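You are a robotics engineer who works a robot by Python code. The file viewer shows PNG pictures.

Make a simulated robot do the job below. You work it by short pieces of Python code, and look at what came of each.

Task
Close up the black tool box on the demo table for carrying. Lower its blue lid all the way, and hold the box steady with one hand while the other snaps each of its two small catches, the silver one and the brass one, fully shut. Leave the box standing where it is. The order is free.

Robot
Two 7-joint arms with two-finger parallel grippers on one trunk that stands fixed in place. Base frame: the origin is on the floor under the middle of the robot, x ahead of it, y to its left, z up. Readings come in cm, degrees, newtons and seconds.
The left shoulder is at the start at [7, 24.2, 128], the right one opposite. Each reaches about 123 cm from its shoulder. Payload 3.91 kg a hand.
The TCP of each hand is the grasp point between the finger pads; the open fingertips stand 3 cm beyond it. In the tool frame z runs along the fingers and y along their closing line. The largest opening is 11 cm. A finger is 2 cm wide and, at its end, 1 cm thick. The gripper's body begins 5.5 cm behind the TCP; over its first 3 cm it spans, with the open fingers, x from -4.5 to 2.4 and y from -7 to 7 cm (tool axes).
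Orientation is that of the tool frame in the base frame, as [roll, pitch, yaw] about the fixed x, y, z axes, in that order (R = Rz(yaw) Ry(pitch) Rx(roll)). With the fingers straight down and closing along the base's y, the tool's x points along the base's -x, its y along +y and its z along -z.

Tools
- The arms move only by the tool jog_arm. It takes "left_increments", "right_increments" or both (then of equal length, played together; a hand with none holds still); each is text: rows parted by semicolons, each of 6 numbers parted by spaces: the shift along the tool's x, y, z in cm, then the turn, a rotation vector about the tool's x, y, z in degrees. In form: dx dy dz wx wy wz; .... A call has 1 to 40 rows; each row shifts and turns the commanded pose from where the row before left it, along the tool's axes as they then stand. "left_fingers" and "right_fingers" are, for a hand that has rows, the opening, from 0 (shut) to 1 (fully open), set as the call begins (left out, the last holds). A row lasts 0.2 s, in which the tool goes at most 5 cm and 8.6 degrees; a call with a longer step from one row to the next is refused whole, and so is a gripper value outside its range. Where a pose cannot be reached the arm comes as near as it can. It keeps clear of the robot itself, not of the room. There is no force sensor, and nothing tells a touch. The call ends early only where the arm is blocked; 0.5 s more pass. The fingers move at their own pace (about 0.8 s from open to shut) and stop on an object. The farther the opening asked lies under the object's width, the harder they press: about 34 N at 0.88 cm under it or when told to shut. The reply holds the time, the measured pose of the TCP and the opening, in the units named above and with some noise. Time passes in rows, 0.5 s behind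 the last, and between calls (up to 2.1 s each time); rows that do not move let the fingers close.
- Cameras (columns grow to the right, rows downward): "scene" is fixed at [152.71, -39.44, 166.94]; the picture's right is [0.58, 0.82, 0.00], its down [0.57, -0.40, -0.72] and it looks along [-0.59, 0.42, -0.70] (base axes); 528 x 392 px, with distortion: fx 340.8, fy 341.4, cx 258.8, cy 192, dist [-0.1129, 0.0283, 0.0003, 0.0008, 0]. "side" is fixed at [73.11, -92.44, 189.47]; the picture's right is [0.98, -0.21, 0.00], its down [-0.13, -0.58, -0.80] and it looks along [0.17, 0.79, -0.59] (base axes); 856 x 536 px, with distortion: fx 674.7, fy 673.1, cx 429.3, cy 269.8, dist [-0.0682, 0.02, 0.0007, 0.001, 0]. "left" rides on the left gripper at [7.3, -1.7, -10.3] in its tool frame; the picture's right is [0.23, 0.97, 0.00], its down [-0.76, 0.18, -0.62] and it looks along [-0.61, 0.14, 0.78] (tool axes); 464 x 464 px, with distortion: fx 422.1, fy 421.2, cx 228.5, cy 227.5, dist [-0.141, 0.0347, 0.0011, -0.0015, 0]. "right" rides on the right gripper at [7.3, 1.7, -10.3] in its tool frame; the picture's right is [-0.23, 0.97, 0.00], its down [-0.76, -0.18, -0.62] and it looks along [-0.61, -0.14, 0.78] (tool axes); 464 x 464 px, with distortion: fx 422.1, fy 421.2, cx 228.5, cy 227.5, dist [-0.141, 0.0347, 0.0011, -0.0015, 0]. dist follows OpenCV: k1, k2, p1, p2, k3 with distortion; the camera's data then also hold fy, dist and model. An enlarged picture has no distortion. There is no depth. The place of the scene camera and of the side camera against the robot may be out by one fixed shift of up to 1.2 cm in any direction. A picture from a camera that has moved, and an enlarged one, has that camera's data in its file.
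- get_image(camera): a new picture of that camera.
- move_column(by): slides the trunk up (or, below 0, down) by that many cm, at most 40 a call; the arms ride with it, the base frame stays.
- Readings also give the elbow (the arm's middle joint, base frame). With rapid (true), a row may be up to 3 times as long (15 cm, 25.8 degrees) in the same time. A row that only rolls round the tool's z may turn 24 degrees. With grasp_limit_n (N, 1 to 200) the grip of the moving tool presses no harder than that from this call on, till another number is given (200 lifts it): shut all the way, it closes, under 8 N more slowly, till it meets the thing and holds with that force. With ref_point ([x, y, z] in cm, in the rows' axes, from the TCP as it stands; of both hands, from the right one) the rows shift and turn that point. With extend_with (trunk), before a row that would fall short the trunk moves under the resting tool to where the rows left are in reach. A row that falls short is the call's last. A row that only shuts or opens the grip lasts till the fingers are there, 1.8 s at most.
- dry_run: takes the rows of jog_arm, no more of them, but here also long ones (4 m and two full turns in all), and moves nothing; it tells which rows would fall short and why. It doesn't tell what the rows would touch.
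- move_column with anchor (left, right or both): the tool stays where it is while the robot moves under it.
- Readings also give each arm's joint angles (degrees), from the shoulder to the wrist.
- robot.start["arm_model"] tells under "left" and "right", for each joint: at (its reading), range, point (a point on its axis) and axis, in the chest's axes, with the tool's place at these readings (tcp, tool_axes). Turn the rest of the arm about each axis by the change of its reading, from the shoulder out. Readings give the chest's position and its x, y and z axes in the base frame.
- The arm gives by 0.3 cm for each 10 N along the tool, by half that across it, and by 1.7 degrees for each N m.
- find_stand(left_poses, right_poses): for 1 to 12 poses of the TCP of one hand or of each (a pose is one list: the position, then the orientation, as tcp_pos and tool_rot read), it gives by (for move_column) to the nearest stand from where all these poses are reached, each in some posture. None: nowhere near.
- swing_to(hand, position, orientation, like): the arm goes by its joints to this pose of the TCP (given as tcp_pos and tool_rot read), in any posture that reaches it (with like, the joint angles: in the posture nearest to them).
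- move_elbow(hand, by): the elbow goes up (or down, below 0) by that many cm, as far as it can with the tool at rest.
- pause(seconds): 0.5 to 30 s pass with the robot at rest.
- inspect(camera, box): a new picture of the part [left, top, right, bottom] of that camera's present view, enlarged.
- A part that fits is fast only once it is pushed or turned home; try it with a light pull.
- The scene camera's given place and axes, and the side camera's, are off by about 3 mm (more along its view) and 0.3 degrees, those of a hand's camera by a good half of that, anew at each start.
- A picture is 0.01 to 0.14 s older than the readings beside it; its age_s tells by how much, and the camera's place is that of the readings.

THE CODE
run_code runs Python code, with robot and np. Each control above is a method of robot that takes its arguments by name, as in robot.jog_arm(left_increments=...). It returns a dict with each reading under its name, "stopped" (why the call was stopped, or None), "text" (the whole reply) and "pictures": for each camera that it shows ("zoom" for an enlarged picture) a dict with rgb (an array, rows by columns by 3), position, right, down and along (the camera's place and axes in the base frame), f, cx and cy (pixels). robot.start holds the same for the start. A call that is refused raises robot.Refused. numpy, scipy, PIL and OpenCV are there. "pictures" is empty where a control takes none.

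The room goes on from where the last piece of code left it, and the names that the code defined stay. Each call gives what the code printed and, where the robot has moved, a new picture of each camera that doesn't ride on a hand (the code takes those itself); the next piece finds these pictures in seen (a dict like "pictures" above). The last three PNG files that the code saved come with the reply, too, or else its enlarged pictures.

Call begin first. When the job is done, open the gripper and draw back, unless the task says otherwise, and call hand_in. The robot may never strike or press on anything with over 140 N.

Request:
begin()

```text
The code runs in /workdir/runs/start0.
clock: 0.0
left_tcp_pos: [58.19, 26.67, 123.01]
left_tool_rot: [180.0, -0.2, -179.9]
left_gripper_width: 11.0
left_joint angles: [105.5, 62.6, -89.1, 128.1, 104.4, -96.9, 66.4]
left_elbow: [34.11, 70.65, 135.89]
right_tcp_pos: [59.47, -23.89, 125.13]
right_tool_rot: [180.0, -0.1, 180.0]
right_gripper_width: 11.0
right_joint angles: [78.2, 53.2, -54.6, 126.0, 99.5, -114.9, 72.6]
right_elbow: [41.91, -66.02, 123.22]
trunk travel left (down, up): [-72.5, 21.5]
chest position: [0.97, 0.01, 127.96]
chest axes: [[1.0, 0.0, -0.0082], [0.0, 1.0, -0.0003], [0.0082, 0.0003, 1.0]]
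at 0 s; pictures: scene, side
```

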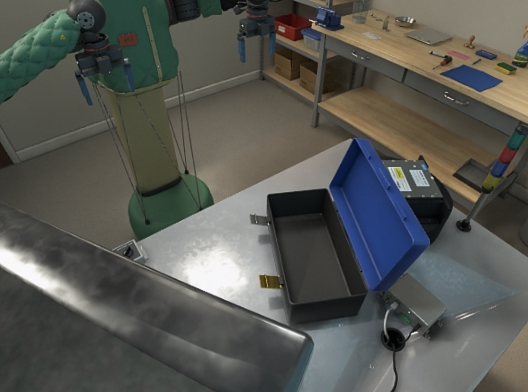

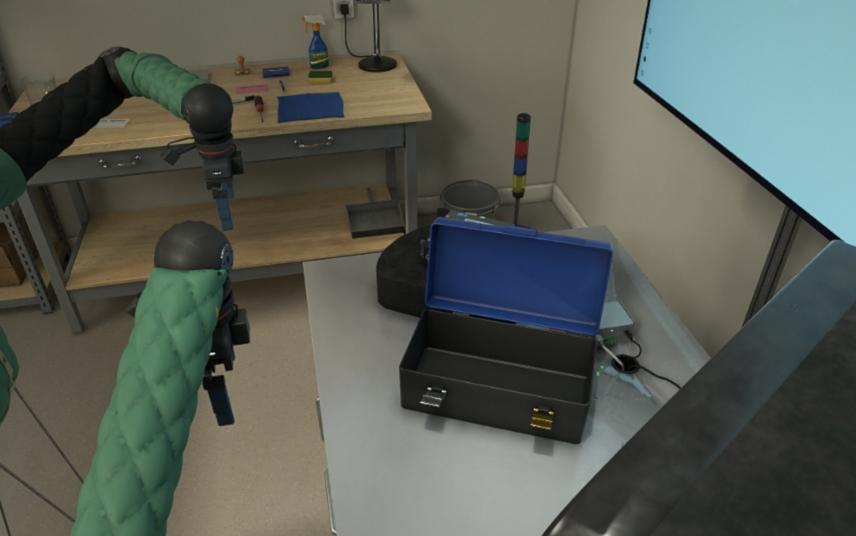

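```python
import numpy as np, cv2, json
from PIL import Image
print(robot.start.keys())
print(robot.start['arm_model'])
def save(p,name): Image.fromarray(p['rgb']).save(name)
for k,p in robot.start['pictures'].items():
    print(k,{a:b for a,b in p.items() if a!='rgb'})
r=robot.inspect(camera='side',box=[380,200,640,460]); z1=r['pictures']['zoom']; save(z1,'a.png')
r=robot.inspect(camera='scene',box=[230,120,450,340]); z2=r['pictures']['zoom']; save(z2,'b.png')
print({a:b for a,b in z1.items() if a!='rgb'}, z1['rgb'].shape)
print(r['text'])
r=robot.inspect(camera='side',box=[400,370,470,440]); z3=r['pictures']['zoom']; save(z3,'c.png')
```

```text
dict_keys(['stopped', 'text', 'clock', 'left_tcp_pos', 'left_tool_rot', 'left_gripper_width', 'left_joint angles', 'left_elbow', 'right_tcp_pos', 'right_tool_rot', 'right_gripper_width', 'right_joint angles', 'right_elbow', 'trunk travel left (down, up)', 'chest position', 'chest axes', 'pictures', 'arm_model'])
{'left': {'at': [105.54, 62.58, -89.15, 128.08, 104.35, -96.88, 66.42], 'range': [[-66.0, 170.0], [-23.0, 147.0], [-147.0, 147.0], [2.0, 144.0], [-164.0, 164.0], [-115.0, 115.0], [-172.0, 172.0]], 'point': [[5.95, 15.54, 0.13], [5.95, 24.21, 0.13], [13.13, 38.61, 2.2], [33.04, 70.5, 7.98], [42.59, 57.5, 10.94], [56.01, 26.61, 15.2], [56.1, 26.61, 9.7]], 'axis': [[0.0, -1.0, -0.0003], [-0.2758, -0.0003, 0.9612], [-0.4427, -0.8876, -0.1273], [0.2884, -0.0065, -0.9575], [-0.3953, 0.91, -0.1253], [-0.9164, -0.4001, -0.0144], [-0.0155, -0.0006, 0.9999]], 'slides': [False, False, False, False, False, False, False], 'tcp': [56.31, 26.62, -3.8], 'tool_axes': [[-0.9999, -0.0001, -0.0155], [-0.0001, 1.0, 0.0006], [0.0155, 0.0006, -0.9999]]}, 'right': {'at': [78.22, 53.25, -54.59, 125.99, 99.47, -114.92, 72.55], 'range': [[-66.0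, 170.0], [-23.0, 147.0], [-147.0, 147.0], [2.0, 144.0], [-164.0, 164.0], [-115.0, 115.0], [-172.0, 172.0]], 'point': [[5.95, -15.63, 0.12], [5.95, -24.29, 0.11], [15.47, -37.29, -1.79], [40.48, -65.81, -4.61], [48.12, -53.33, 2.79], [57.13, -23.96, 17.23], [57.21, -23.96, 11.73]], 'axis': [[0.0, -1.0, -0.0003], [-0.1962, 0.0003, -0.9806], [0.5868, -0.8012, -0.1177], [-0.2954, -0.3471, 0.8901], [0.2652, 0.8653, 0.4254], [0.9539, -0.2997, 0.0148], [0.0155, -0.0001, -0.9999]], 'slides': [False, False, False, False, False, False, False], 'tcp': [57.42, -23.96, -1.77], 'tool_axes': [[-0.9999, -0.0002, -0.0155], [-0.0002, 1.0, -0.0001], [0.0155, -0.0001, -0.9999]]}}
scene {'position': array([152.71, -39.44, 166.94]), 'right': array([0.5786, 0.8156, 0.    ]), 'down': array([ 0.568 , -0.4029, -0.7177]), 'along': array([-0.5854,  0.4153, -0.6964]), 'f': 340.8, 'cx': 258.8, 'cy': 192.0, 'fy': 341.4, 'dist': array([-0.1129,  0.0283,  0.0003,  0.0008,  0.    ]), 'model': 'radial', 'age_s': 0.112}
right {'position': array([ 52.18, -22.13, 135.52]), 'right': array([ 0.2269,  0.9739, -0.001 ]), 'down': array([ 0.7619, -0.1768,  0.6231]), 'along': array([ 0.6067, -0.1422, -0.7821]), 'f': 422.1, 'cx': 228.5, 'cy': 227.5, 'fy': 421.2, 'dist': array([-0.141 ,  0.0347,  0.0011, -0.0015,  0.    ]), 'model': 'radial', 'age_s': 0.094}
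left {'position': array([ 51.01,  24.99, 133.37]), 'right': array([-2.273e-01,  9.738e-01,  5.000e-04]), 'down': array([0.7613, 0.1774, 0.6237]), 'along': array([ 0.6073,  0.1421, -0.7817]), 'f': 422.1, 'cx': 228.5, 'cy': 227.5, 'fy': 421.2, 'dist': array([-0.141 ,  0.0347,  0.0011, -0.0015,  0.    ]), 'model': 'radial', 'age_s': 0.108}
side {'position': array([ 73.11, -92.44, 189.47]), 'right': array([ 0.977 , -0.2131,  0.    ]), 'down': array([-0.1267, -0.5808, -0.8041]), 'along': array([ 0.1713,  0.7856, -0.5945]), 'f': 674.7, 'cx': 429.3, 'cy': 269.8, 'fy': 673.1, 'dist': array([-0.0682,  0.02  ,  0.0007,  0.001 ,  0.    ]), 'model': 'radial', 'age_s': 0.108}
{'position': array([ 73.11, -92.44, 189.47]), 'right': array([ 0.977 , -0.2131,  0.    ]), 'down': array([-0.1267, -0.5808, -0.8041]), 'along': array([ 0.1713,  0.7856, -0.5945]), 'f': 1375.7, 'cx': 261.5, 'cy': 143.7, 'age_s': 0.108} (537, 856, 3)
1.70 times; it has an f, cx and cy of its own
at 0 s; pictures: a.png, b.png, c.png
```

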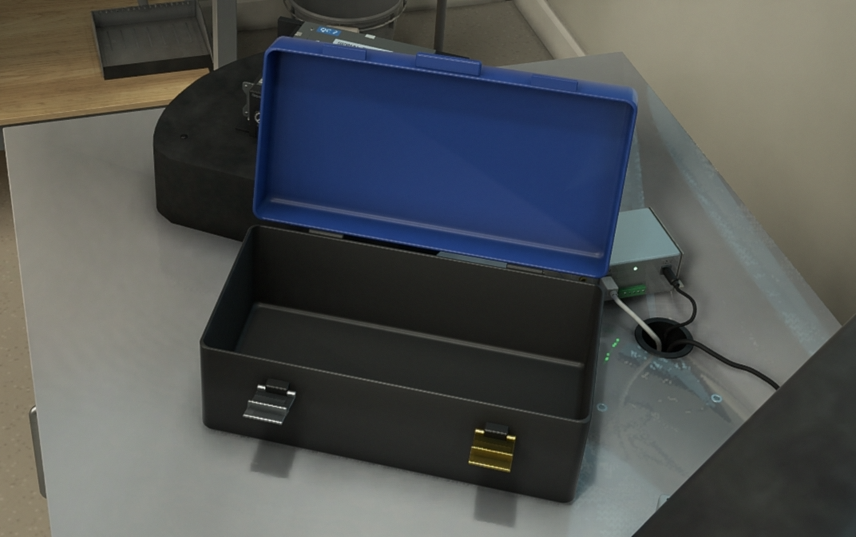

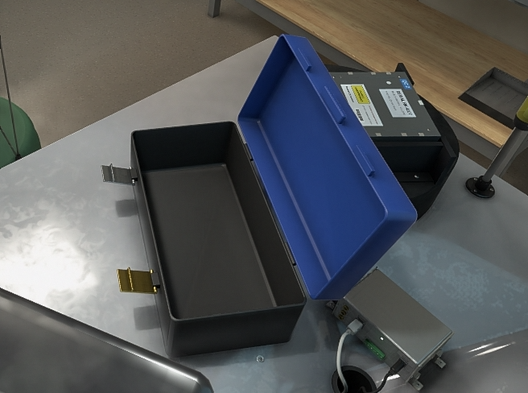

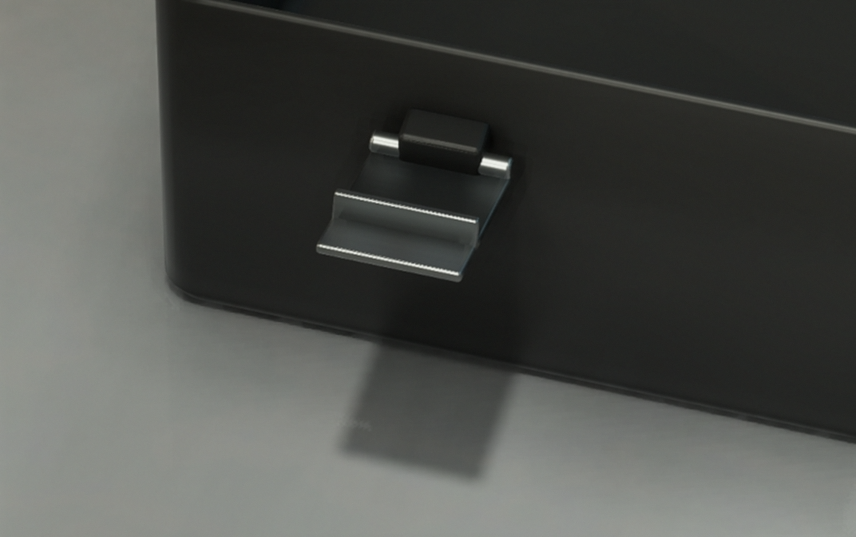

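```python
from scipy.spatial.transform import Rotation as Rot
np.set_printoptions(precision=2,suppress=True)
def ray(p,u,v):
    fy=p.get('fy',p['f'])
    if 'dist' in p and p['dist'] is not None:
        K=np.array([[p['f'],0,p['cx']],[0,fy,p['cy']],[0,0,1.]])
        x,y=cv2.undistortPoints(np.array([[[u,v]]],float),K,np.array(p['dist'],float))[0,0]
    else: x,y=(u-p['cx'])/p['f'],(v-p['cy'])/fy
    d=np.array(p['right'])*x+np.array(p['down'])*y+np.array(p['along'])
    return np.array(p['position'],float),d/np.linalg.norm(d)
def tri(*obs):
    A=np.zeros((3,3));b=np.zeros(3);rs=[ray(*o) for o in obs]
    for o,d in rs:
        M=np.eye(3)-np.outer(d,d);A+=M;b+=M@o
    X=np.linalg.solve(A,b)
    return X,[round(float(np.linalg.norm(np.cross(X-o,d))),2) for o,d in rs]
def proj(p,X):
    X=np.atleast_2d(np.array(X,float))-np.array(p['position'])
    c=np.stack([X@np.array(p['right']),X@np.array(p['down']),X@np.array(p['along'])],1)
    fy=p.get('fy',p['f'])
    K=np.array([[p['f'],0,p['cx']],[0,fy,p['cy']],[0,0,1.]])
    d=np.array(p['dist'],float) if p.get('dist') is not None else np.zeros(5)
    return cv2.projectPoints(c,np.zeros(3),np.zeros(3),K,d)[0][:,0]
def onz(p,u,v,z):
    o,d=ray(p,u,v);return o+d*(z-o[2])/d[2]
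def up(p,name,s=2):
    im=Image.fromarray(p['rgb']); im.resize((im.width*s,im.height*s),Image.LANCZOS).save(name)
up(z2,'b.png',2)
L0=robot.get_image(camera='left')['pictures']['left']; R0=robot.get_image(camera='right')['pictures']['right']
up(L0,'a.png');up(R0,'c.png')
```

```text
at 0 s; pictures: b.png, a.png, c.png
```

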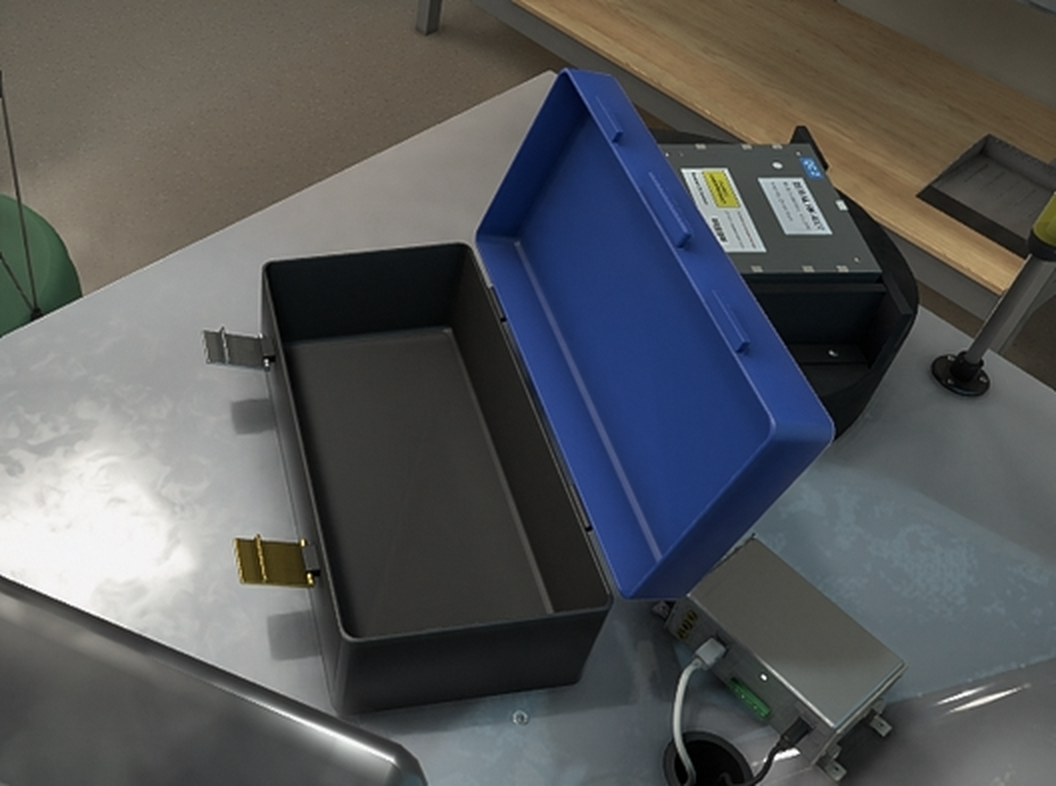

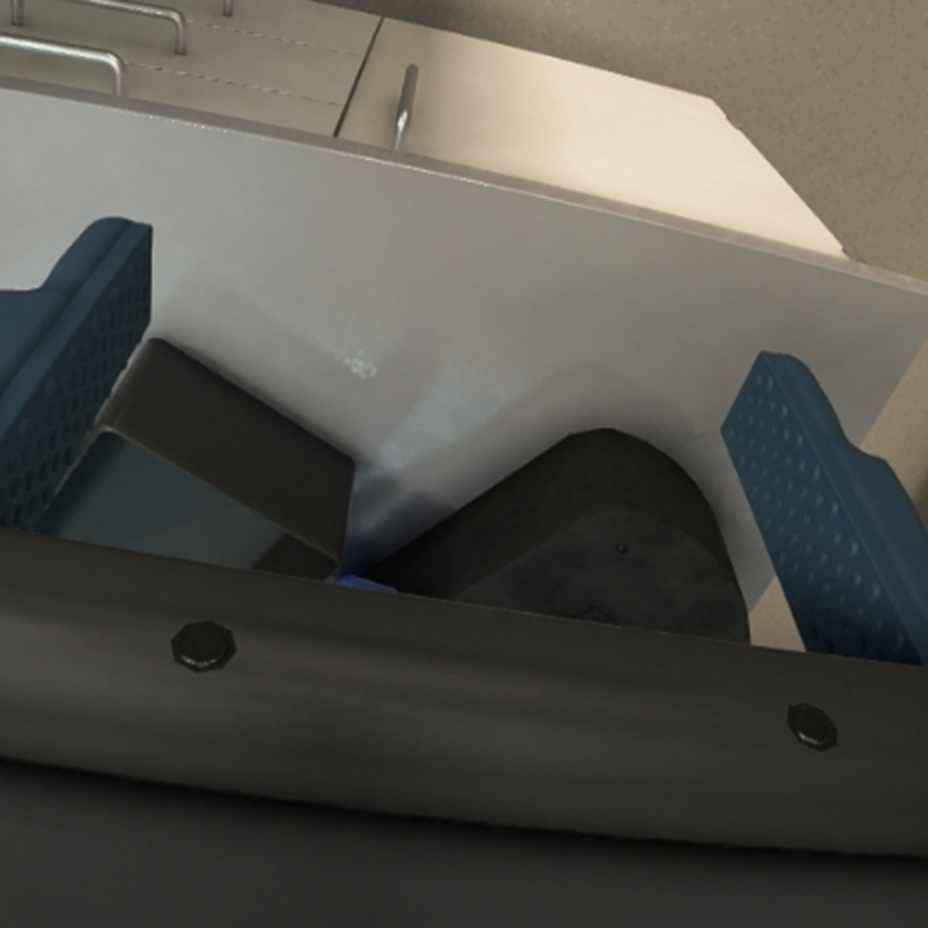

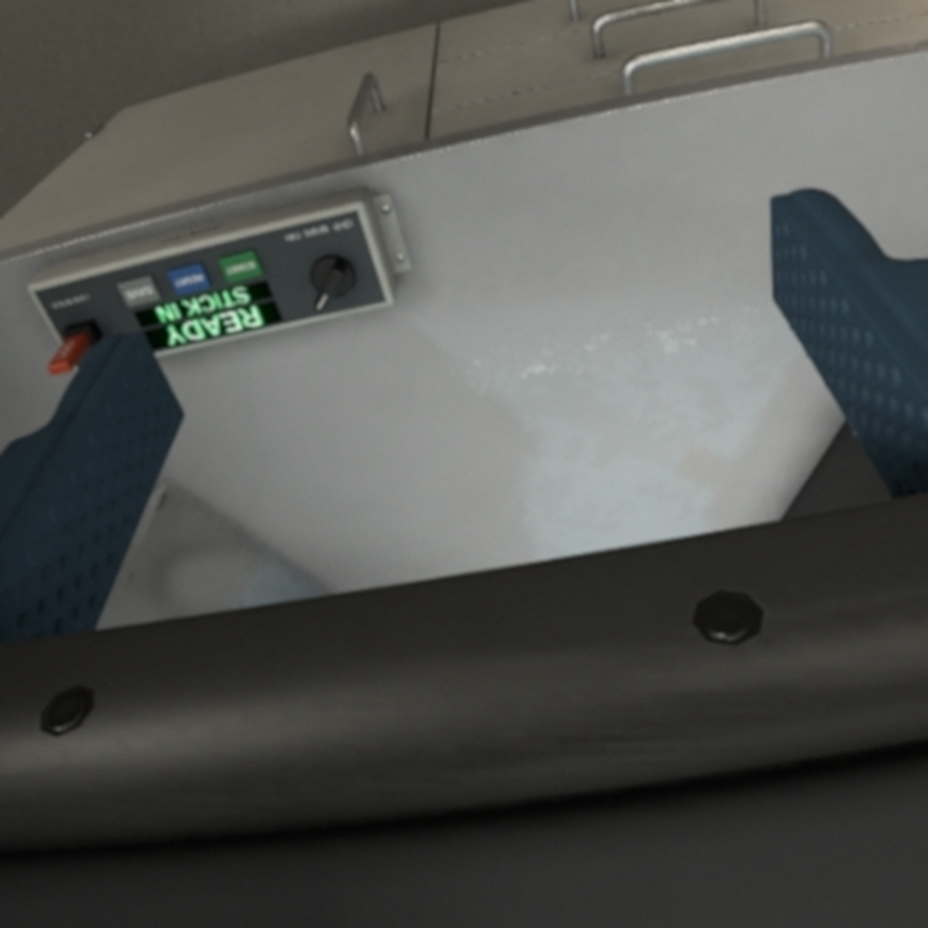

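```python
def T(a,b): 
    return tri((z1,*a),(z2,(b[0]+.5)/2-.5,(b[1]+.5)/2-.5))
pts={'rimFL':((201,345),(263,265)),'rimFR':((585,422),(347,641)),'rimBL':((250,226),(470,244)),'rimBR':((602,283),(612,603)),
'botFR':((572,502),(343,712)),'lidL':((268,48),(562,72)),'lidR':((636,105),(775,425)),'lidHL':((254,215),(477,238)),'lidHR':((606,276),(622,597)),
'silvTipL':((243,416),(203,331)),'silvTipR':((281,424),(207,363)),'brassTipL':((468,463),(235,539)),'brassTipR':((510,472),(240,584)),
'silvPinL':((257,386),(262,337)),'silvPinR':((295,393),(267,368)),'brassPinL':((475,431),(304,540)),'brassPinR':((516,438),(311,585)),
'tabL':((418,55),(655,172)),'tabR':((481,64),(690,238))}
P={}
for k,(a,b) in pts.items():
    P[k],e=T(a,b);print(k,P[k],e)
for a,b in [('rimFL','rimFR'),('rimBL','rimBR'),('rimFL','rimBL'),('rimFR','rimBR'),('lidHL','lidL'),('lidHR','lidR')]:
    d=P[b]-P[a];print(a,b,d,np.linalg.norm(d),np.degrees(np.arctan2(d[1],d[0])))
r=robot.inspect(camera='side',box=[480,200,640,300]); z4=r['pictures']['zoom']; save(z4,'a.png')
r=robot.inspect(camera='side',box=[500,390,590,450]); z5=r['pictures']['zoom']; save(z5,'b.png')
r=robot.inspect(camera='scene',box=[235,200,315,300]); z6=r['pictures']['zoom']; up(z6,'c.png')
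```

```text
rimFL [88.8   9.19 87.61] [0.06, 0.06]
rimFR [123.77  -8.89  87.26] [0.11, 0.11]
rimBL [97.93 28.06 86.9 ] [0.24, 0.24]
rimBR [133.15   8.81  88.09] [0.12, 0.12]
botFR [124.06  -8.63  75.11] [0.38, 0.38]
lidL [101.02  32.14 108.09] [0.04, 0.04]
lidR [135.85  13.9  108.23] [0.42, 0.42]
lidHL [98.49 28.29 88.16] [0.15, 0.15]
lidHR [133.52   9.1   88.95] [0.26, 0.26]
silvTipL [91.36  0.31 85.92] [0.16, 0.16]
silvTipR [94.83 -1.6  85.96] [0.14, 0.14]
brassTipL [111.34 -10.19  85.89] [0.17, 0.17]
brassTipR [114.86 -12.2   85.99] [0.15, 0.15]
silvPinL [93.93  5.37 84.29] [0.06, 0.06]
silvPinR [97.49  3.32 84.56] [0.06, 0.06]
brassPinL [113.93  -5.17  84.38] [0.22, 0.22]
brassPinR [117.53  -7.22  84.63] [0.13, 0.13]
tabL [115.95  25.7  109.64] [0.36, 0.36]
tabR [122.03  22.53 109.41] [0.13, 0.13]
rimFL rimFR [ 34.96 -18.08  -0.35] 39.36637449336404 -27.348925662119967
rimBL rimBR [ 35.22 -19.25   1.19] 40.1565247670907 -28.663624910084582
rimFL rimBL [ 9.12 18.87 -0.71] 20.970356509286017 64.1940639711852
rimFR rimBR [ 9.38 17.7   0.83] 20.0477753549623 62.08168231641494
lidHL lidL [ 2.53  3.86 19.93] 20.460515973436518 56.76346496328236
lidHR lidR [ 2.33  4.8  19.28] 20.007863700555788 64.09507240561831
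at 0 s; pictures: a.png, b.png, c.png
```

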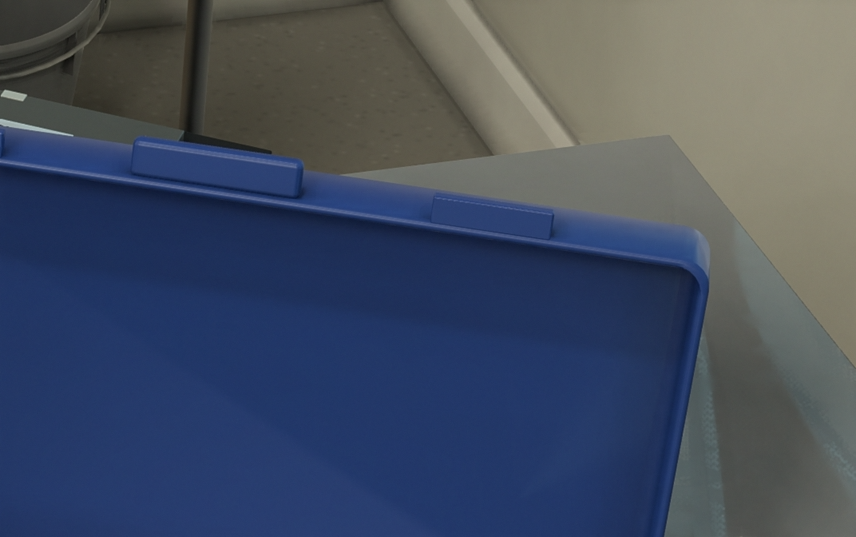

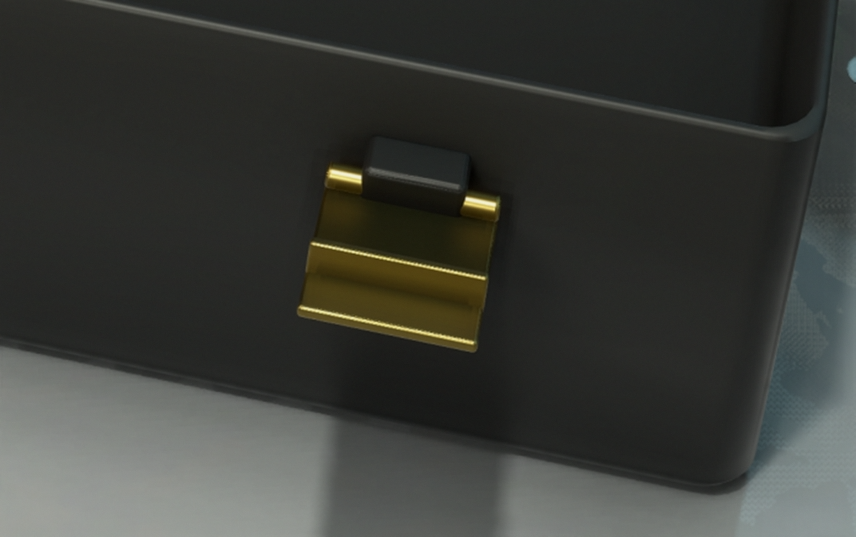

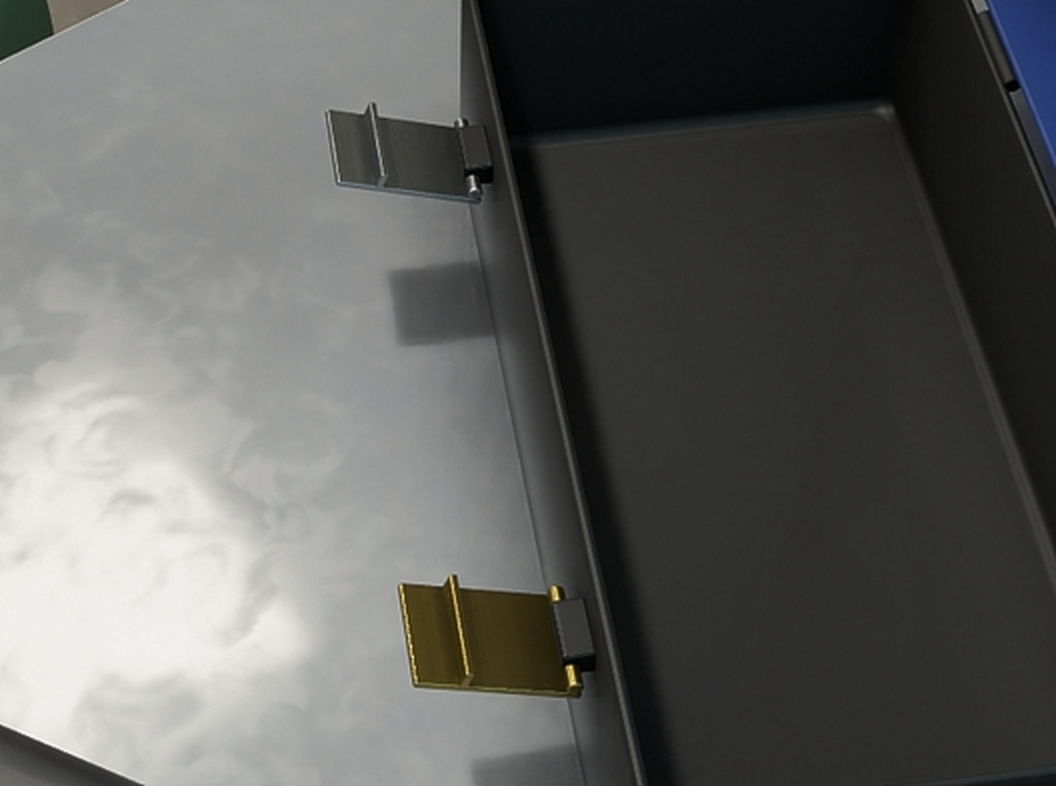

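```python
S0=robot.start['pictures']['scene'];D0=robot.start['pictures']['side']
up(S0,'a.png',3);up(D0,'b.png',2)
print(tri((D0,835,241),(S0,310,340)))
for uv in [(0,203),(150,268),(310,338),(295,391)]:
    print('scene',uv,[onz(S0,*uv,z) for z in (75,100,120,130)])
for uv in [(545,535),(700,378),(835,241),(855,246)]:
    print('side',uv,[onz(D0,*uv,z) for z in (75,100,120,130)])
print('table',[onz(D0,*uv,75) for uv in [(303,262),(332,535),(606,226),(712,355)]])
print('panel',[onz(R0,u/2,v/2,79) for u,v in [(30,285),(360,205),(390,300),(70,350)]])
print('thing',[onz(R0,u/2,v/2,75) for u,v in [(170,480),(335,595)]])
```

```text
(array([145.6 , -28.93, 137.32]), [0.05, 0.05])
scene (0, 203) [array([ 20.66, -72.63,  75.  ]), array([ 56.57, -63.6 , 100.  ]), array([ 85.29, -56.38, 120.  ]), array([ 99.66, -52.77, 130.  ])]
scene (150, 268) [array([ 83.69, -33.13,  75.  ]), array([102.46, -34.85, 100.  ]), array([117.47, -36.22, 120.  ]), array([124.98, -36.91, 130.  ])]
scene (310, 338) [array([130.13,  -6.29,  75.  ]), array([136.27, -15.3 , 100.  ]), array([141.18, -22.52, 120.  ]), array([143.64, -26.12, 130.  ])]
scene (295, 391) [array([138.28, -18.23,  75.  ]), array([142.21, -24.  , 100.  ]), array([145.34, -28.61, 120.  ]), array([146.91, -30.92, 130.  ])]
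side (545, 535) [array([109.41, -27.71,  75.  ]), array([101.48, -41.85, 100.  ]), array([ 95.14, -53.16, 120.  ]), array([ 91.97, -58.81, 130.  ])]
side (700, 378) [array([159.46,   3.04,  75.  ]), array([140.6 , -17.81, 100.  ]), array([125.51, -34.5 , 120.  ]), array([117.97, -42.84, 130.  ])]
side (835, 241) [array([232.21,  46.83,  75.  ]), array([197.46,  16.42, 100.  ]), array([169.66,  -7.92, 120.  ]), array([155.76, -20.08, 130.  ])]
side (855, 246) [array([236.57,  43.1 ,  75.  ]), array([200.87,  13.5 , 100.  ]), array([172.31, -10.18, 120.  ]), array([158.03, -22.02, 130.  ])]
table [array([71.02, 70.4 , 75.  ]), array([ 70.37, -19.2 ,  75.  ]), array([165.32,  69.7 ,  75.  ]), array([166.52,   9.5 ,  75.  ])]
panel [array([ 72.4 , -60.39,  79.  ]), array([ 72.62, -33.92,  79.  ]), array([ 80.37, -33.92,  79.  ]), array([ 78.49, -60.14,  79.  ])]
thing [array([ 95.9 , -60.48,  75.  ]), array([114.78, -50.1 ,  75.  ])]
at 0 s; pictures: a.png, b.png
```

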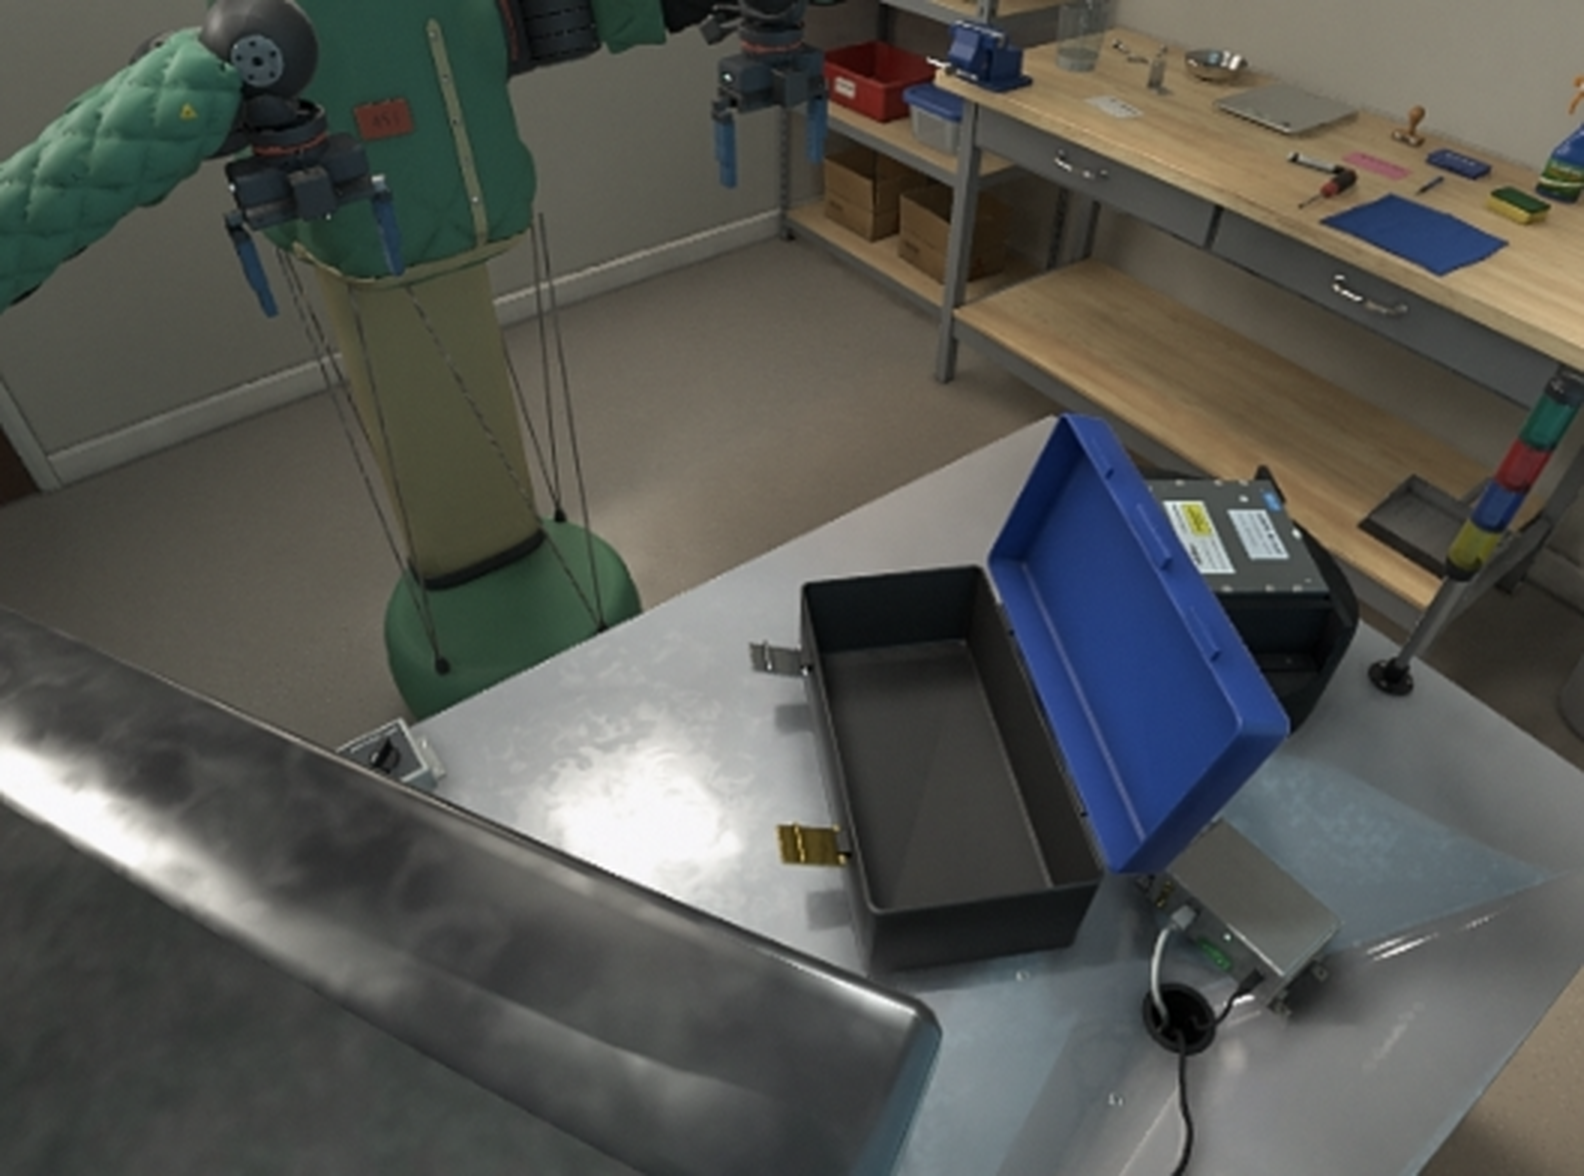

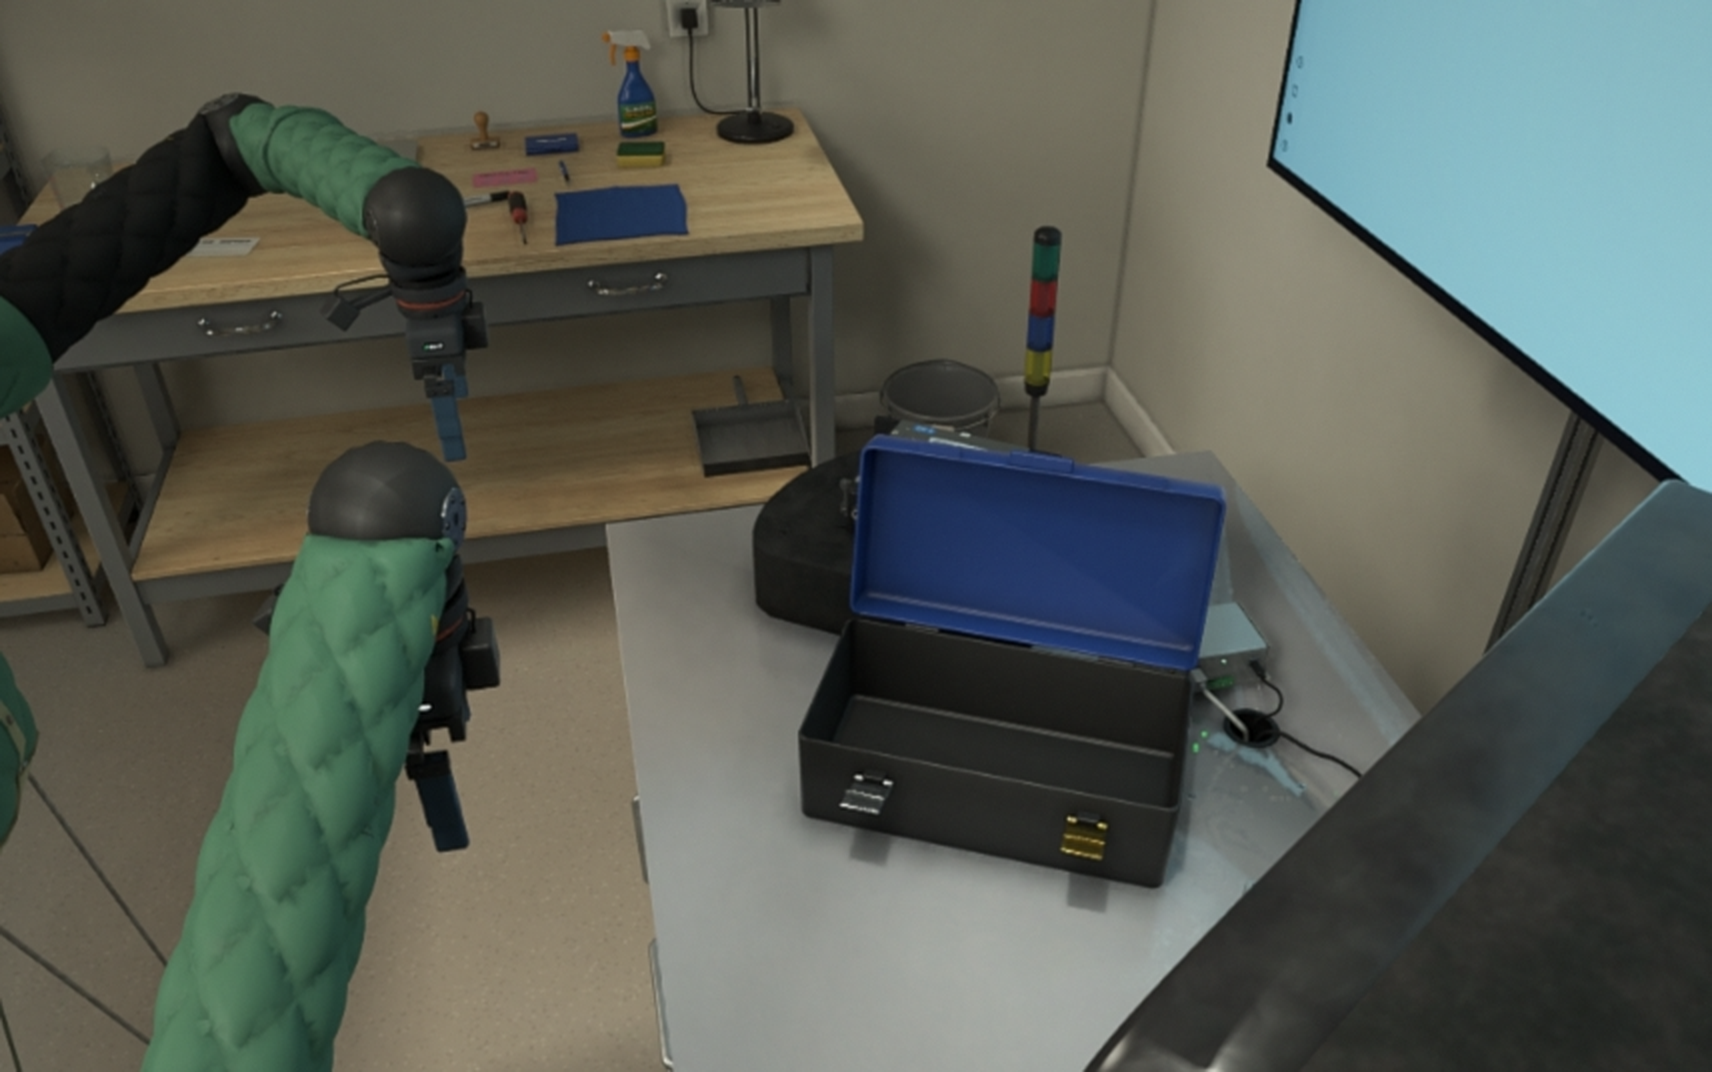

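```python
yaw=np.radians(-27.8)
U=np.array([np.cos(yaw),np.sin(yaw),0]);V=np.array([-np.sin(yaw),np.cos(yaw),0]);Z=np.array([0,0,1.])
O=np.array([106.2,0,0]);B=np.stack([U,V,Z],1)
tob=lambda X:(np.array(X)-O)@B
W=lambda u,v,z:O+u*U+v*V+z*Z
for k in P: print(k,tob(P[k]))
print('lid top R',tob(T((636,90),(833,430))[0]))
AM=robot.start['arm_model']
st=dict(robot.start)
def upd(r):
    for k,v in r.items():
        if k not in('pictures',): st[k]=v
    if r.get('stopped'): print('STOPPED',r['stopped'])
    return r
def fk(h,q,cp=None):
    m=AM[h];R=np.eye(3);t=np.zeros(3);pts=[]
    for i in range(7):
        a=np.array(m['axis'][i]);a/=np.linalg.norm(a);p=np.array(m['point'][i])
        pts.append(R@p+t)
        Ri=Rot.from_rotvec(a*np.radians(q[i]-m['at'][i])).as_matrix()
        t=R@(p-Ri@p)+t;R=R@Ri
    C=np.array(st['chest axes']).T;c=np.array(st['chest position'] if cp is None else cp)
    return C@(R@np.array(m['tcp'])+t)+c, C@R@np.array(m['tool_axes']).T,[C@p+c for p in pts]
for h in('left','right'): print(fk(h,st[h+'_joint angles'])[:2])
from scipy.optimize import least_squares
def ik(h,p,R,q0,cp=None,w=0.01):
    rg=np.array(AM[h]['range']);q0=np.clip(q0,rg[:,0]+3,rg[:,1]-3)
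    def f(q):
        a,b,_=fk(h,q,cp)
        return np.r_[a-p,Rot.from_matrix(b@R.T).as_rotvec()*30,w*(q-q0)]
    s=least_squares(f,q0,bounds=(rg[:,0]+2,rg[:,1]-2))
    return s.x,np.linalg.norm(s.fun[:6])
def RZX(z,x):
    z=np.array(z,float);z/=np.linalg.norm(z);x=np.array(x,float);x=x-z*(x@z);x/=np.linalg.norm(x)
    return np.stack([x,np.cross(z,x),z],1)
eul=lambda R:Rot.from_matrix(R).as_euler('xyz',degrees=True)
mat=lambda e:Rot.from_euler('xyz',e,degrees=True).as_matrix()
dd=lambda th:-V*np.cos(np.radians(th))+Z*np.sin(np.radians(th))
nn=lambda th:V*np.sin(np.radians(th))+Z*np.cos(np.radians(th))
cp=[0.97,0,113]
for sg in(1,-1):
    q=np.array(st['left_joint angles'])
    for th in(103,70,35,5):
        p=W(-21,21,87.5)+dd(th)*17+nn(th)*2.5
        q,e=ik('left',p,RZX(U,sg*dd(th)),q,cp);print(sg,th,p,q,round(e,2),fk('left',q,cp)[2][3])
```

```text
rimFL [-19.68   0.02  87.61]
rimFR [19.69  0.33 87.26]
rimBL [-20.41  20.96  86.9 ]
rimBR [19.73 20.36 88.09]
botFR [19.83  0.7  75.11]
lidL [-19.58  26.02 108.09]
lidR [ 19.75  26.12 108.23]
lidHL [-20.01  21.42  88.16]
lidHR [19.92 20.8  88.95]
silvTipL [-13.27  -6.65  85.92]
silvTipR [-9.31 -6.72 85.96]
brassTipL [ 9.3  -6.61 85.89]
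brassTipR [13.35 -6.75 85.99]
silvPinL [-13.36  -0.97  84.29]
silvPinR [-9.25 -1.12 84.56]
brassPinL [ 9.25 -0.96 84.38]
brassPinR [13.39 -1.1  84.63]
tabL [ -3.36  27.28 109.64]
tabR [  3.49  27.31 109.41]
lid top R [ 19.73  30.47 107.13]
(array([ 57.22,  26.63, 123.69]), array([[-1.  ,  0.  ,  0.01],
       [ 0.  ,  1.  , -0.  ],
       [-0.01, -0.  , -1.  ]]))
(array([ 58.36, -23.89, 125.7 ]), array([[-1.  , -0.  ,  0.01],
       [-0.  ,  1.  ,  0.  ],
       [-0.01,  0.  , -1.  ]]))
1 103 [100.34  33.91 103.5 ] [ 75.15  55.53 -78.83  89.05 157.2    5.11 117.51] 0.03 [ 39.6   66.73 105.16]
1 70 [ 95.8   25.31 104.33] [ 86.92  54.72 -95.21  98.96 153.83  18.2   94.26] 0.02 [ 41.11  66.22 110.9 ]
1 35 [91.59 17.32 99.3 ] [  92.44   49.98 -108.35  105.01  148.66   31.54   67.53] 0.01 [ 44.41  63.36 113.51]
1 5 [89.62 13.58 91.47] [  92.79   44.63 -117.94  104.88  141.44   40.92   46.27] 0.01 [ 47.75  59.86 113.33]
-1 103 [100.34  33.91 103.5 ] [ 62.33  52.65 -59.58  89.03  50.52  -7.89  35.67] 0.05 [39.11 65.26 98.33]
-1 70 [ 95.8   25.31 104.33] [ 57.27  49.57 -53.86  98.95  24.43 -17.83  24.97] 0.02 [39.53 63.43 94.72]
-1 35 [91.59 17.32 99.3 ] [ 54.74  46.91 -58.13 105.     1.88 -23.8    9.64] 0.01 [40.1  61.55 92.02]
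-1 5 [89.62 13.58 91.47] [ 52.31  45.14 -64.01 104.86 -16.91 -25.3   -4.36] 0.01 [39.98 60.19 89.6 ]
at 0 s; pictures: none, as the robot has not moved
```

```python
print('device',[ (tob(T(a,b)[0]),T(a,b)[1]) for a,b in [((305,24),(808,144))]])
print('dark',[tob(onz(D0,u/2,v/2,75)) for u,v in [(757,605),(838,632)]])
def RR(p=15,yw=0):
    d=V*np.cos(np.radians(yw))+U*np.sin(np.radians(yw))
    return RZX(d*np.cos(np.radians(p))-Z*np.sin(np.radians(p)),Z)
rng=np.random.default_rng(0)
for cz in (113,):
  cp=[0.97,0,cz]
  for q0 in ([70,50,-70,90,100,-20,-100],[70,50,-70,90,-60,20,60],[70,50,-70,90,150,0,120],[70,50,-70,90,0,0,-150],[70,50,-70,90,0,0,150]):
    q=np.array(q0,float)
    print()
    for (u,v,z) in [(-11.3,-20,92),(-11.3,-8,83),(0,-4,88),(11.3,-8,83),(11.3,-4,88.5)]:
        q,e=ik('right',W(u,v,z),RR(),q,cp);print((u,v,z),q,round(e,2),fk('right',q,cp)[2][3])
```

```text
device [(array([-22.48,  54.97,  94.16]), [0.46, 0.46])]
dark [array([-36.7 ,  34.12,  75.  ]), array([-24.69,  31.66,  75.  ])]

(-11.3, -20, 92) [  98.27   46.71 -119.34   98.91   38.51   14.27 -130.21] 0.03 [ 46.22 -61.43 116.95]
(-11.3, -8, 83) [  85.57   34.47 -111.05   85.89   39.91   12.59 -135.31] 0.01 [ 53.23 -52.04 108.15]
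(0, -4, 88) [  93.27   24.73 -121.75   66.2    36.54   26.16 -119.39] 0.02 [ 57.39 -44.05 114.  ]
(11.3, -8, 83) [  86.73   18.19 -126.35   40.08   33.09   44.03 -111.47] 0.02 [ 59.02 -38.33 107.89]
(11.3, -4, 88.5) [  89.73   15.03 -127.6    37.91   32.61   43.58 -106.72] 0.0 [ 59.91 -35.47 110.56]

(-11.3, -20, 92) [ 56.13  46.67 -60.51  98.93 -73.89  27.47 -39.21] 0.05 [ 40.71 -61.41  92.59]
(-11.3, -8, 83) [ 54.73  33.17 -63.3   85.89 -76.19  24.64 -44.93] 0.01 [ 46.33 -51.1   87.25]
(0, -4, 88) [ 60.33  24.24 -56.45  66.19 -68.17  36.34 -57.1 ] 0.02 [ 51.89 -43.67  89.82]
(11.3, -8, 83) [ 62.76  17.08 -48.15  40.09 -60.13  50.01 -78.37] 0.03 [ 54.74 -37.53  91.24]
(11.3, -4, 88.5) [ 67.07  14.47 -49.52  37.9  -61.31  49.65 -74.91] 0.0 [ 56.74 -35.07  94.61]

(-11.3, -20, 92) [ 76.06  50.38 -88.39  98.87 138.83 -14.84 118.34] 0.01 [ 43.2  -63.58 104.18]
(-11.3, -8, 83) [ 69.38  36.47 -86.15  85.9  137.79 -12.92 113.63] 0.01 [ 49.77 -53.46  97.21]
(0, -4, 88) [ 71.97  28.43 -79.96  66.19 141.53 -26.56 108.98] 0.01 [ 54.   -46.82  98.43]
(11.3, -8, 83) [ 69.72  20.85 -72.32  40.08 146.82 -44.05  93.93] 0.02 [ 55.9  -40.23  96.18]
(11.3, -4, 88.5) [ 73.77  17.94 -73.82  37.9  145.95 -43.8   97.77] 0.0 [ 57.67 -37.56  99.38]

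(-11.3, -20, 92) [  91.85   48.7  -110.16   98.89   14.8    12.   -110.02] 0.03 [ 45.26 -62.62 113.03]
(-11.3, -8, 83) [  80.49   35.74 -103.13   85.89   14.67   10.4  -114.36] 0.01 [ 52.16 -52.94 104.64]
(0, -4, 88) [  87.19   27.34 -109.24   66.19   14.14   23.35 -105.23] 0.01 [ 56.45 -46.01 109.42]
(11.3, -8, 83) [  82.01   20.59 -110.27   40.07   13.32   41.88 -104.1 ] 0.02 [ 58.09 -40.04 104.6 ]
(11.3, -4, 88.5) [  85.38   17.41 -111.7    37.91   12.83   41.57  -99.63] 0.0 [ 59.28 -37.18 107.47]

(-11.3, -20, 92) [ 47.59  42.23 -47.49  98.94  97.08 -35.39 143.87] 0.05 [ 39.54 -58.61  86.67]
(-11.3, -8, 83) [ 47.87  29.43 -51.71  85.9   94.13 -32.05 137.52] 0.0 [ 44.46 -48.32  82.22]
(0, -4, 88) [ 56.11  21.15 -46.74  66.2  102.08 -41.49 125.38] 0.01 [ 51.02 -41.28  86.51]
(11.3, -8, 83) [ 60.65  14.95 -39.12  40.09 110.44 -52.9  103.36] 0.03 [ 54.4  -35.98  89.67]
(11.3, -4, 88.5) [ 65.02  12.47 -40.43  37.9  109.16 -52.45 106.67] 0.0 [ 56.45 -33.62  93.11]
at 0 s; pictures: none, as the robot has not moved
```

```python
cmd={}
def meas(h): return np.array(st[h+'_tcp_pos'],float),mat(st[h+'_tool_rot'])
def show():
    for h in('left','right'):
        p,R=meas(h);s=f"{h} box{tob(p)} base{p} rot{np.array(st[h+'_tool_rot'])} w={st[h+'_gripper_width']} q={np.array(st[h+'_joint angles'])} elbow={st[h+'_elbow']}"
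        if h in cmd: s+=f" err(box)={(p-cmd[h][0])@B} rerr={np.degrees(Rot.from_matrix(R@cmd[h][1].T).as_rotvec())@B}"
        print(s)
    print('chest',st['chest position'],'t',st['clock'])
def mkrows(p,R,wps,step=1.5,ang=4):
    rows=[]
    for (p2,R2) in wps:
        rv=Rot.from_matrix(R.T@R2).as_rotvec()
        n=max(1,int(np.ceil(max(np.linalg.norm(p2-p)/step,np.degrees(np.linalg.norm(rv))/ang)-1e-6)))
        dp=(p2-p)/n;dR=Rot.from_rotvec(rv/n).as_matrix()
        for i in range(n):
            rows.append(np.r_[R.T@dp,np.degrees(rv/n)]);R=R@dR
        p=p2;R=R2
    return rows
fmt=lambda rows:'; '.join(' '.join(f'{x:.4f}' for x in r) for r in rows)
def go(h,wps,step=1.5,ang=4,fing=None,dry=False,**kw):
    rows=mkrows(*cmd[h],wps,step,ang)
    if dry:
        r=robot.dry_run(**{h+'_increments':fmt(rows)});print(r['text']);return r
    for i in range(0,len(rows),40):
        a={h+'_increments':fmt(rows[i:i+40])}
        if fing is not None:a[h+'_fingers']=fing
        r=upd(robot.jog_arm(**a,**kw))
        if r['stopped']:
            print(r['text']);cmd[h]=meas(h);return r
    cmd[h]=wps[-1];return r
def swing(h,p,R,like=None):
    a={} if like is None else {'like':[float(x) for x in like]}
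    r=upd(robot.swing_to(hand=h,position=[float(x) for x in p],orientation=[float(x) for x in eul(R)],**a))
    cmd[h]=(np.array(p),R);return r
def cam(c):return robot.get_image(camera=c)['pictures'][c]
def zoom(c,box):return robot.inspect(camera=c,box=box)['pictures']['zoom']
r=upd(robot.move_column(by=-12));print(r['text'])
HV,HZ=21.0,87.7
def lidpose(th,u,r=17.5,n=2.25,tilt=20):
    t=np.radians(tilt)
    return W(u,HV,HZ)+dd(th)*r+nn(th)*n, RZX(U*np.cos(t)-dd(th)*np.sin(t),dd(th))
for q0 in ([75,55,-79,89,157,5,117],[75,55,-79,89,0,-5,-90],[75,55,-79,89,-60,-5,-20]):
    q=np.array(q0,float);print()
    for th,u in((104,-42),(104,-21),(70,-21),(35,-21),(5,-21)):
        q,e=ik('left',*lidpose(th,u),q);print(th,u,q,round(e,2),fk('left',q)[2][3])
```

```text
clock: 2.1
left_tcp_pos: [58.21, 26.7, 111.18]
left_tool_rot: [180.0, -0.2, -179.9]
left_gripper_width: 11.0
left_joint angles: [105.6, 62.6, -89.3, 128.0, 104.4, -96.8, 66.4]
left_elbow: [34.5, 70.56, 123.9]
right_tcp_pos: [59.39, -23.87, 113.31]
right_tool_rot: [-179.9, -0.1, 180.0]
right_gripper_width: 11.0
right_joint angles: [78.2, 53.2, -54.6, 125.9, 99.4, -114.9, 72.5]
right_elbow: [41.55, -65.9, 111.04]
trunk travel left (down, up): [-60.5, 33.5]
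chest position: [0.94, -0.01, 116.13]
chest axes: [[1.0, 0.0, -0.0079], [0.0, 1.0, -0.0003], [0.0079, 0.0003, 1.0]]

104 -42 [ 127.44   71.4  -141.77  108.35  160.25   -2.22  129.99] 0.07 [ 24.09  74.72 125.71]
104 -21 [ 107.1    51.31 -122.44   86.22  162.     -3.16  134.34] 0.02 [ 42.13  64.45 124.98]
70 -21 [ 122.59   39.71 -145.     99.63  162.     23.08  118.4 ] 1.3 [ 44.72  57.11 136.8 ]
35 -21 [ 116.62   33.46 -145.    106.69  162.     49.76   85.32] 3.45 [ 49.63  52.24 134.24]
5 -21 [ 100.01   33.74 -131.5   105.93  162.     66.53   44.46] 0.08 [ 53.12  51.93 121.89]

104 -42 [ 129.08   70.69 -144.04  108.36    6.29    2.03  -75.45] 0.07 [ 24.26  74.51 126.46]
104 -21 [ 108.91   50.53 -125.44   86.19   11.01    3.1   -73.22] 0.01 [ 42.32  64.02 126.08]
70 -21 [ 116.94   44.78 -134.07  100.25    1.97  -23.04  -87.99] 0.01 [ 43.95  60.4  132.16]
35 -21 [ 116.54   33.4  -141.65  107.56   -6.13  -50.54 -104.19] 0.01 [ 49.71  52.04 134.36]
5 -21 [ 108.56   25.41 -145.    105.94  -14.22  -69.85 -123.25] 0.01 [ 55.03  45.48 129.19]

104 -42 [ 79.72  77.28 -84.51 108.32 -87.06  15.88   8.  ] 0.06 [ 22.22  76.14 113.8 ]
104 -21 [ 82.46  54.98 -85.09  86.19 -88.85  17.92   9.17] 0.01 [ 40.7   66.36 112.07]
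70 -21 [  73.21   52.09  -72.81  100.25 -144.68   34.89   27.15] 0.04 [ 41.71  64.68 106.86]
35 -21 [  30.67   14.69  -13.89  106.91 -162.     54.07  -49.06] 2.77 [36.81 37.05 72.87]
5 -21 [  19.22  -21.      9.75  105.57 -162.     39.06 -122.87] 1.26 [27.06  5.4  69.53]
at 2 s; pictures: scene, side
```

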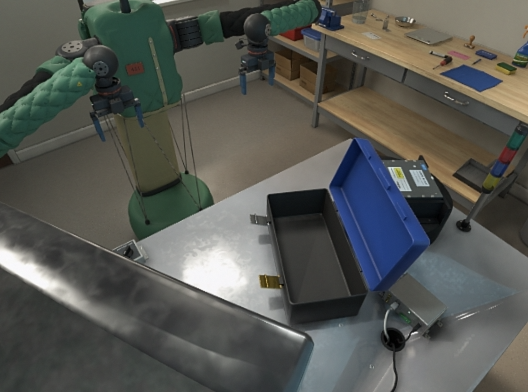

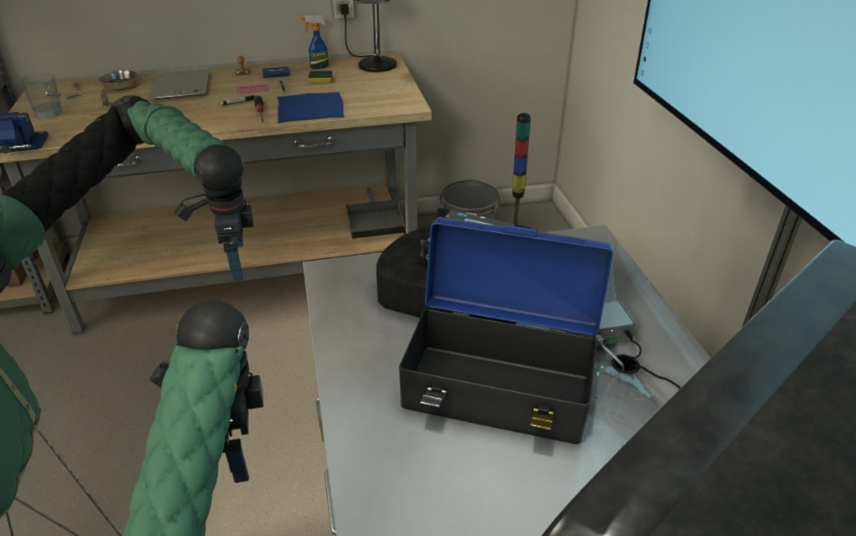

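```python
def lidpose(th,u,r=17.5,n=2.25,tilt=0):
    t=np.radians(tilt)
    return W(u,HV,HZ)+dd(th)*r+nn(th)*n, RZX(U*np.cos(t)-dd(th)*np.sin(t),dd(th))
q=np.array([90,65,-95,105,-15,-10,-60.])
qs=[]
for th,u in((104,-42),(104,-21),(70,-21),(35,-21),(5,-21)):
    q,e=ik('left',*lidpose(th,u),q);print(th,u,q,round(e,2),fk('left',q)[2][3]);qs.append(q)
r=swing('left',*lidpose(104,-42),like=qs[0]);show()
go('left',[lidpose(104,-21)]+[lidpose(t,-21) for t in range(99,0,-5)],step=3,ang=6,dry=True)
L1=cam('left');up(L1,'a.png')
```

```text
104 -42 [ 47.18  75.19 -53.72 109.97 -33.53  -4.2  -53.72] 0.09 [ 20.65  75.72 106.46]
104 -21 [ 71.03  54.87 -75.41  88.23 -29.31  -4.53 -57.38] 0.03 [ 39.41  66.36 106.04]
70 -21 [ 84.09  54.37 -94.13  98.71 -30.09 -18.86 -83.46] 0.02 [ 41.2  66.  112.4]
35 -21 [  89.38   49.44 -107.48  104.41  -34.19  -32.51 -111.48] 0.01 [ 44.73  62.98 114.7 ]
5 -21 [  89.39   43.94 -116.94  103.59  -41.1   -41.82 -133.16] 0.01 [ 48.11  59.34 114.11]
left box[-42.    27.46 104.07] base[ 81.85  43.88 104.07] rot[ 91.  -75.8  61.4] w=11.0 q=[ 48.9  76.5 -55.3 111.5 -33.7  -5.2 -52.8] elbow=[19.82, 76.24, 107.09] err(box)=[-0.    0.04 -0.07] rerr=[-0.2   0.25  0.17]
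right box[-30.19 -42.82 113.24] base[ 59.52 -23.8  113.24] rot[-179.9   -0.1  180. ] w=11.0 q=[  78.3   53.2  -54.6  125.8   99.5 -115.    72.4] elbow=[41.48, -65.47, 110.95]
chest [1.06, 0.13, 115.83] t 7.2
every row is in reach
at 7 s; pictures: scene, side, a.png
```

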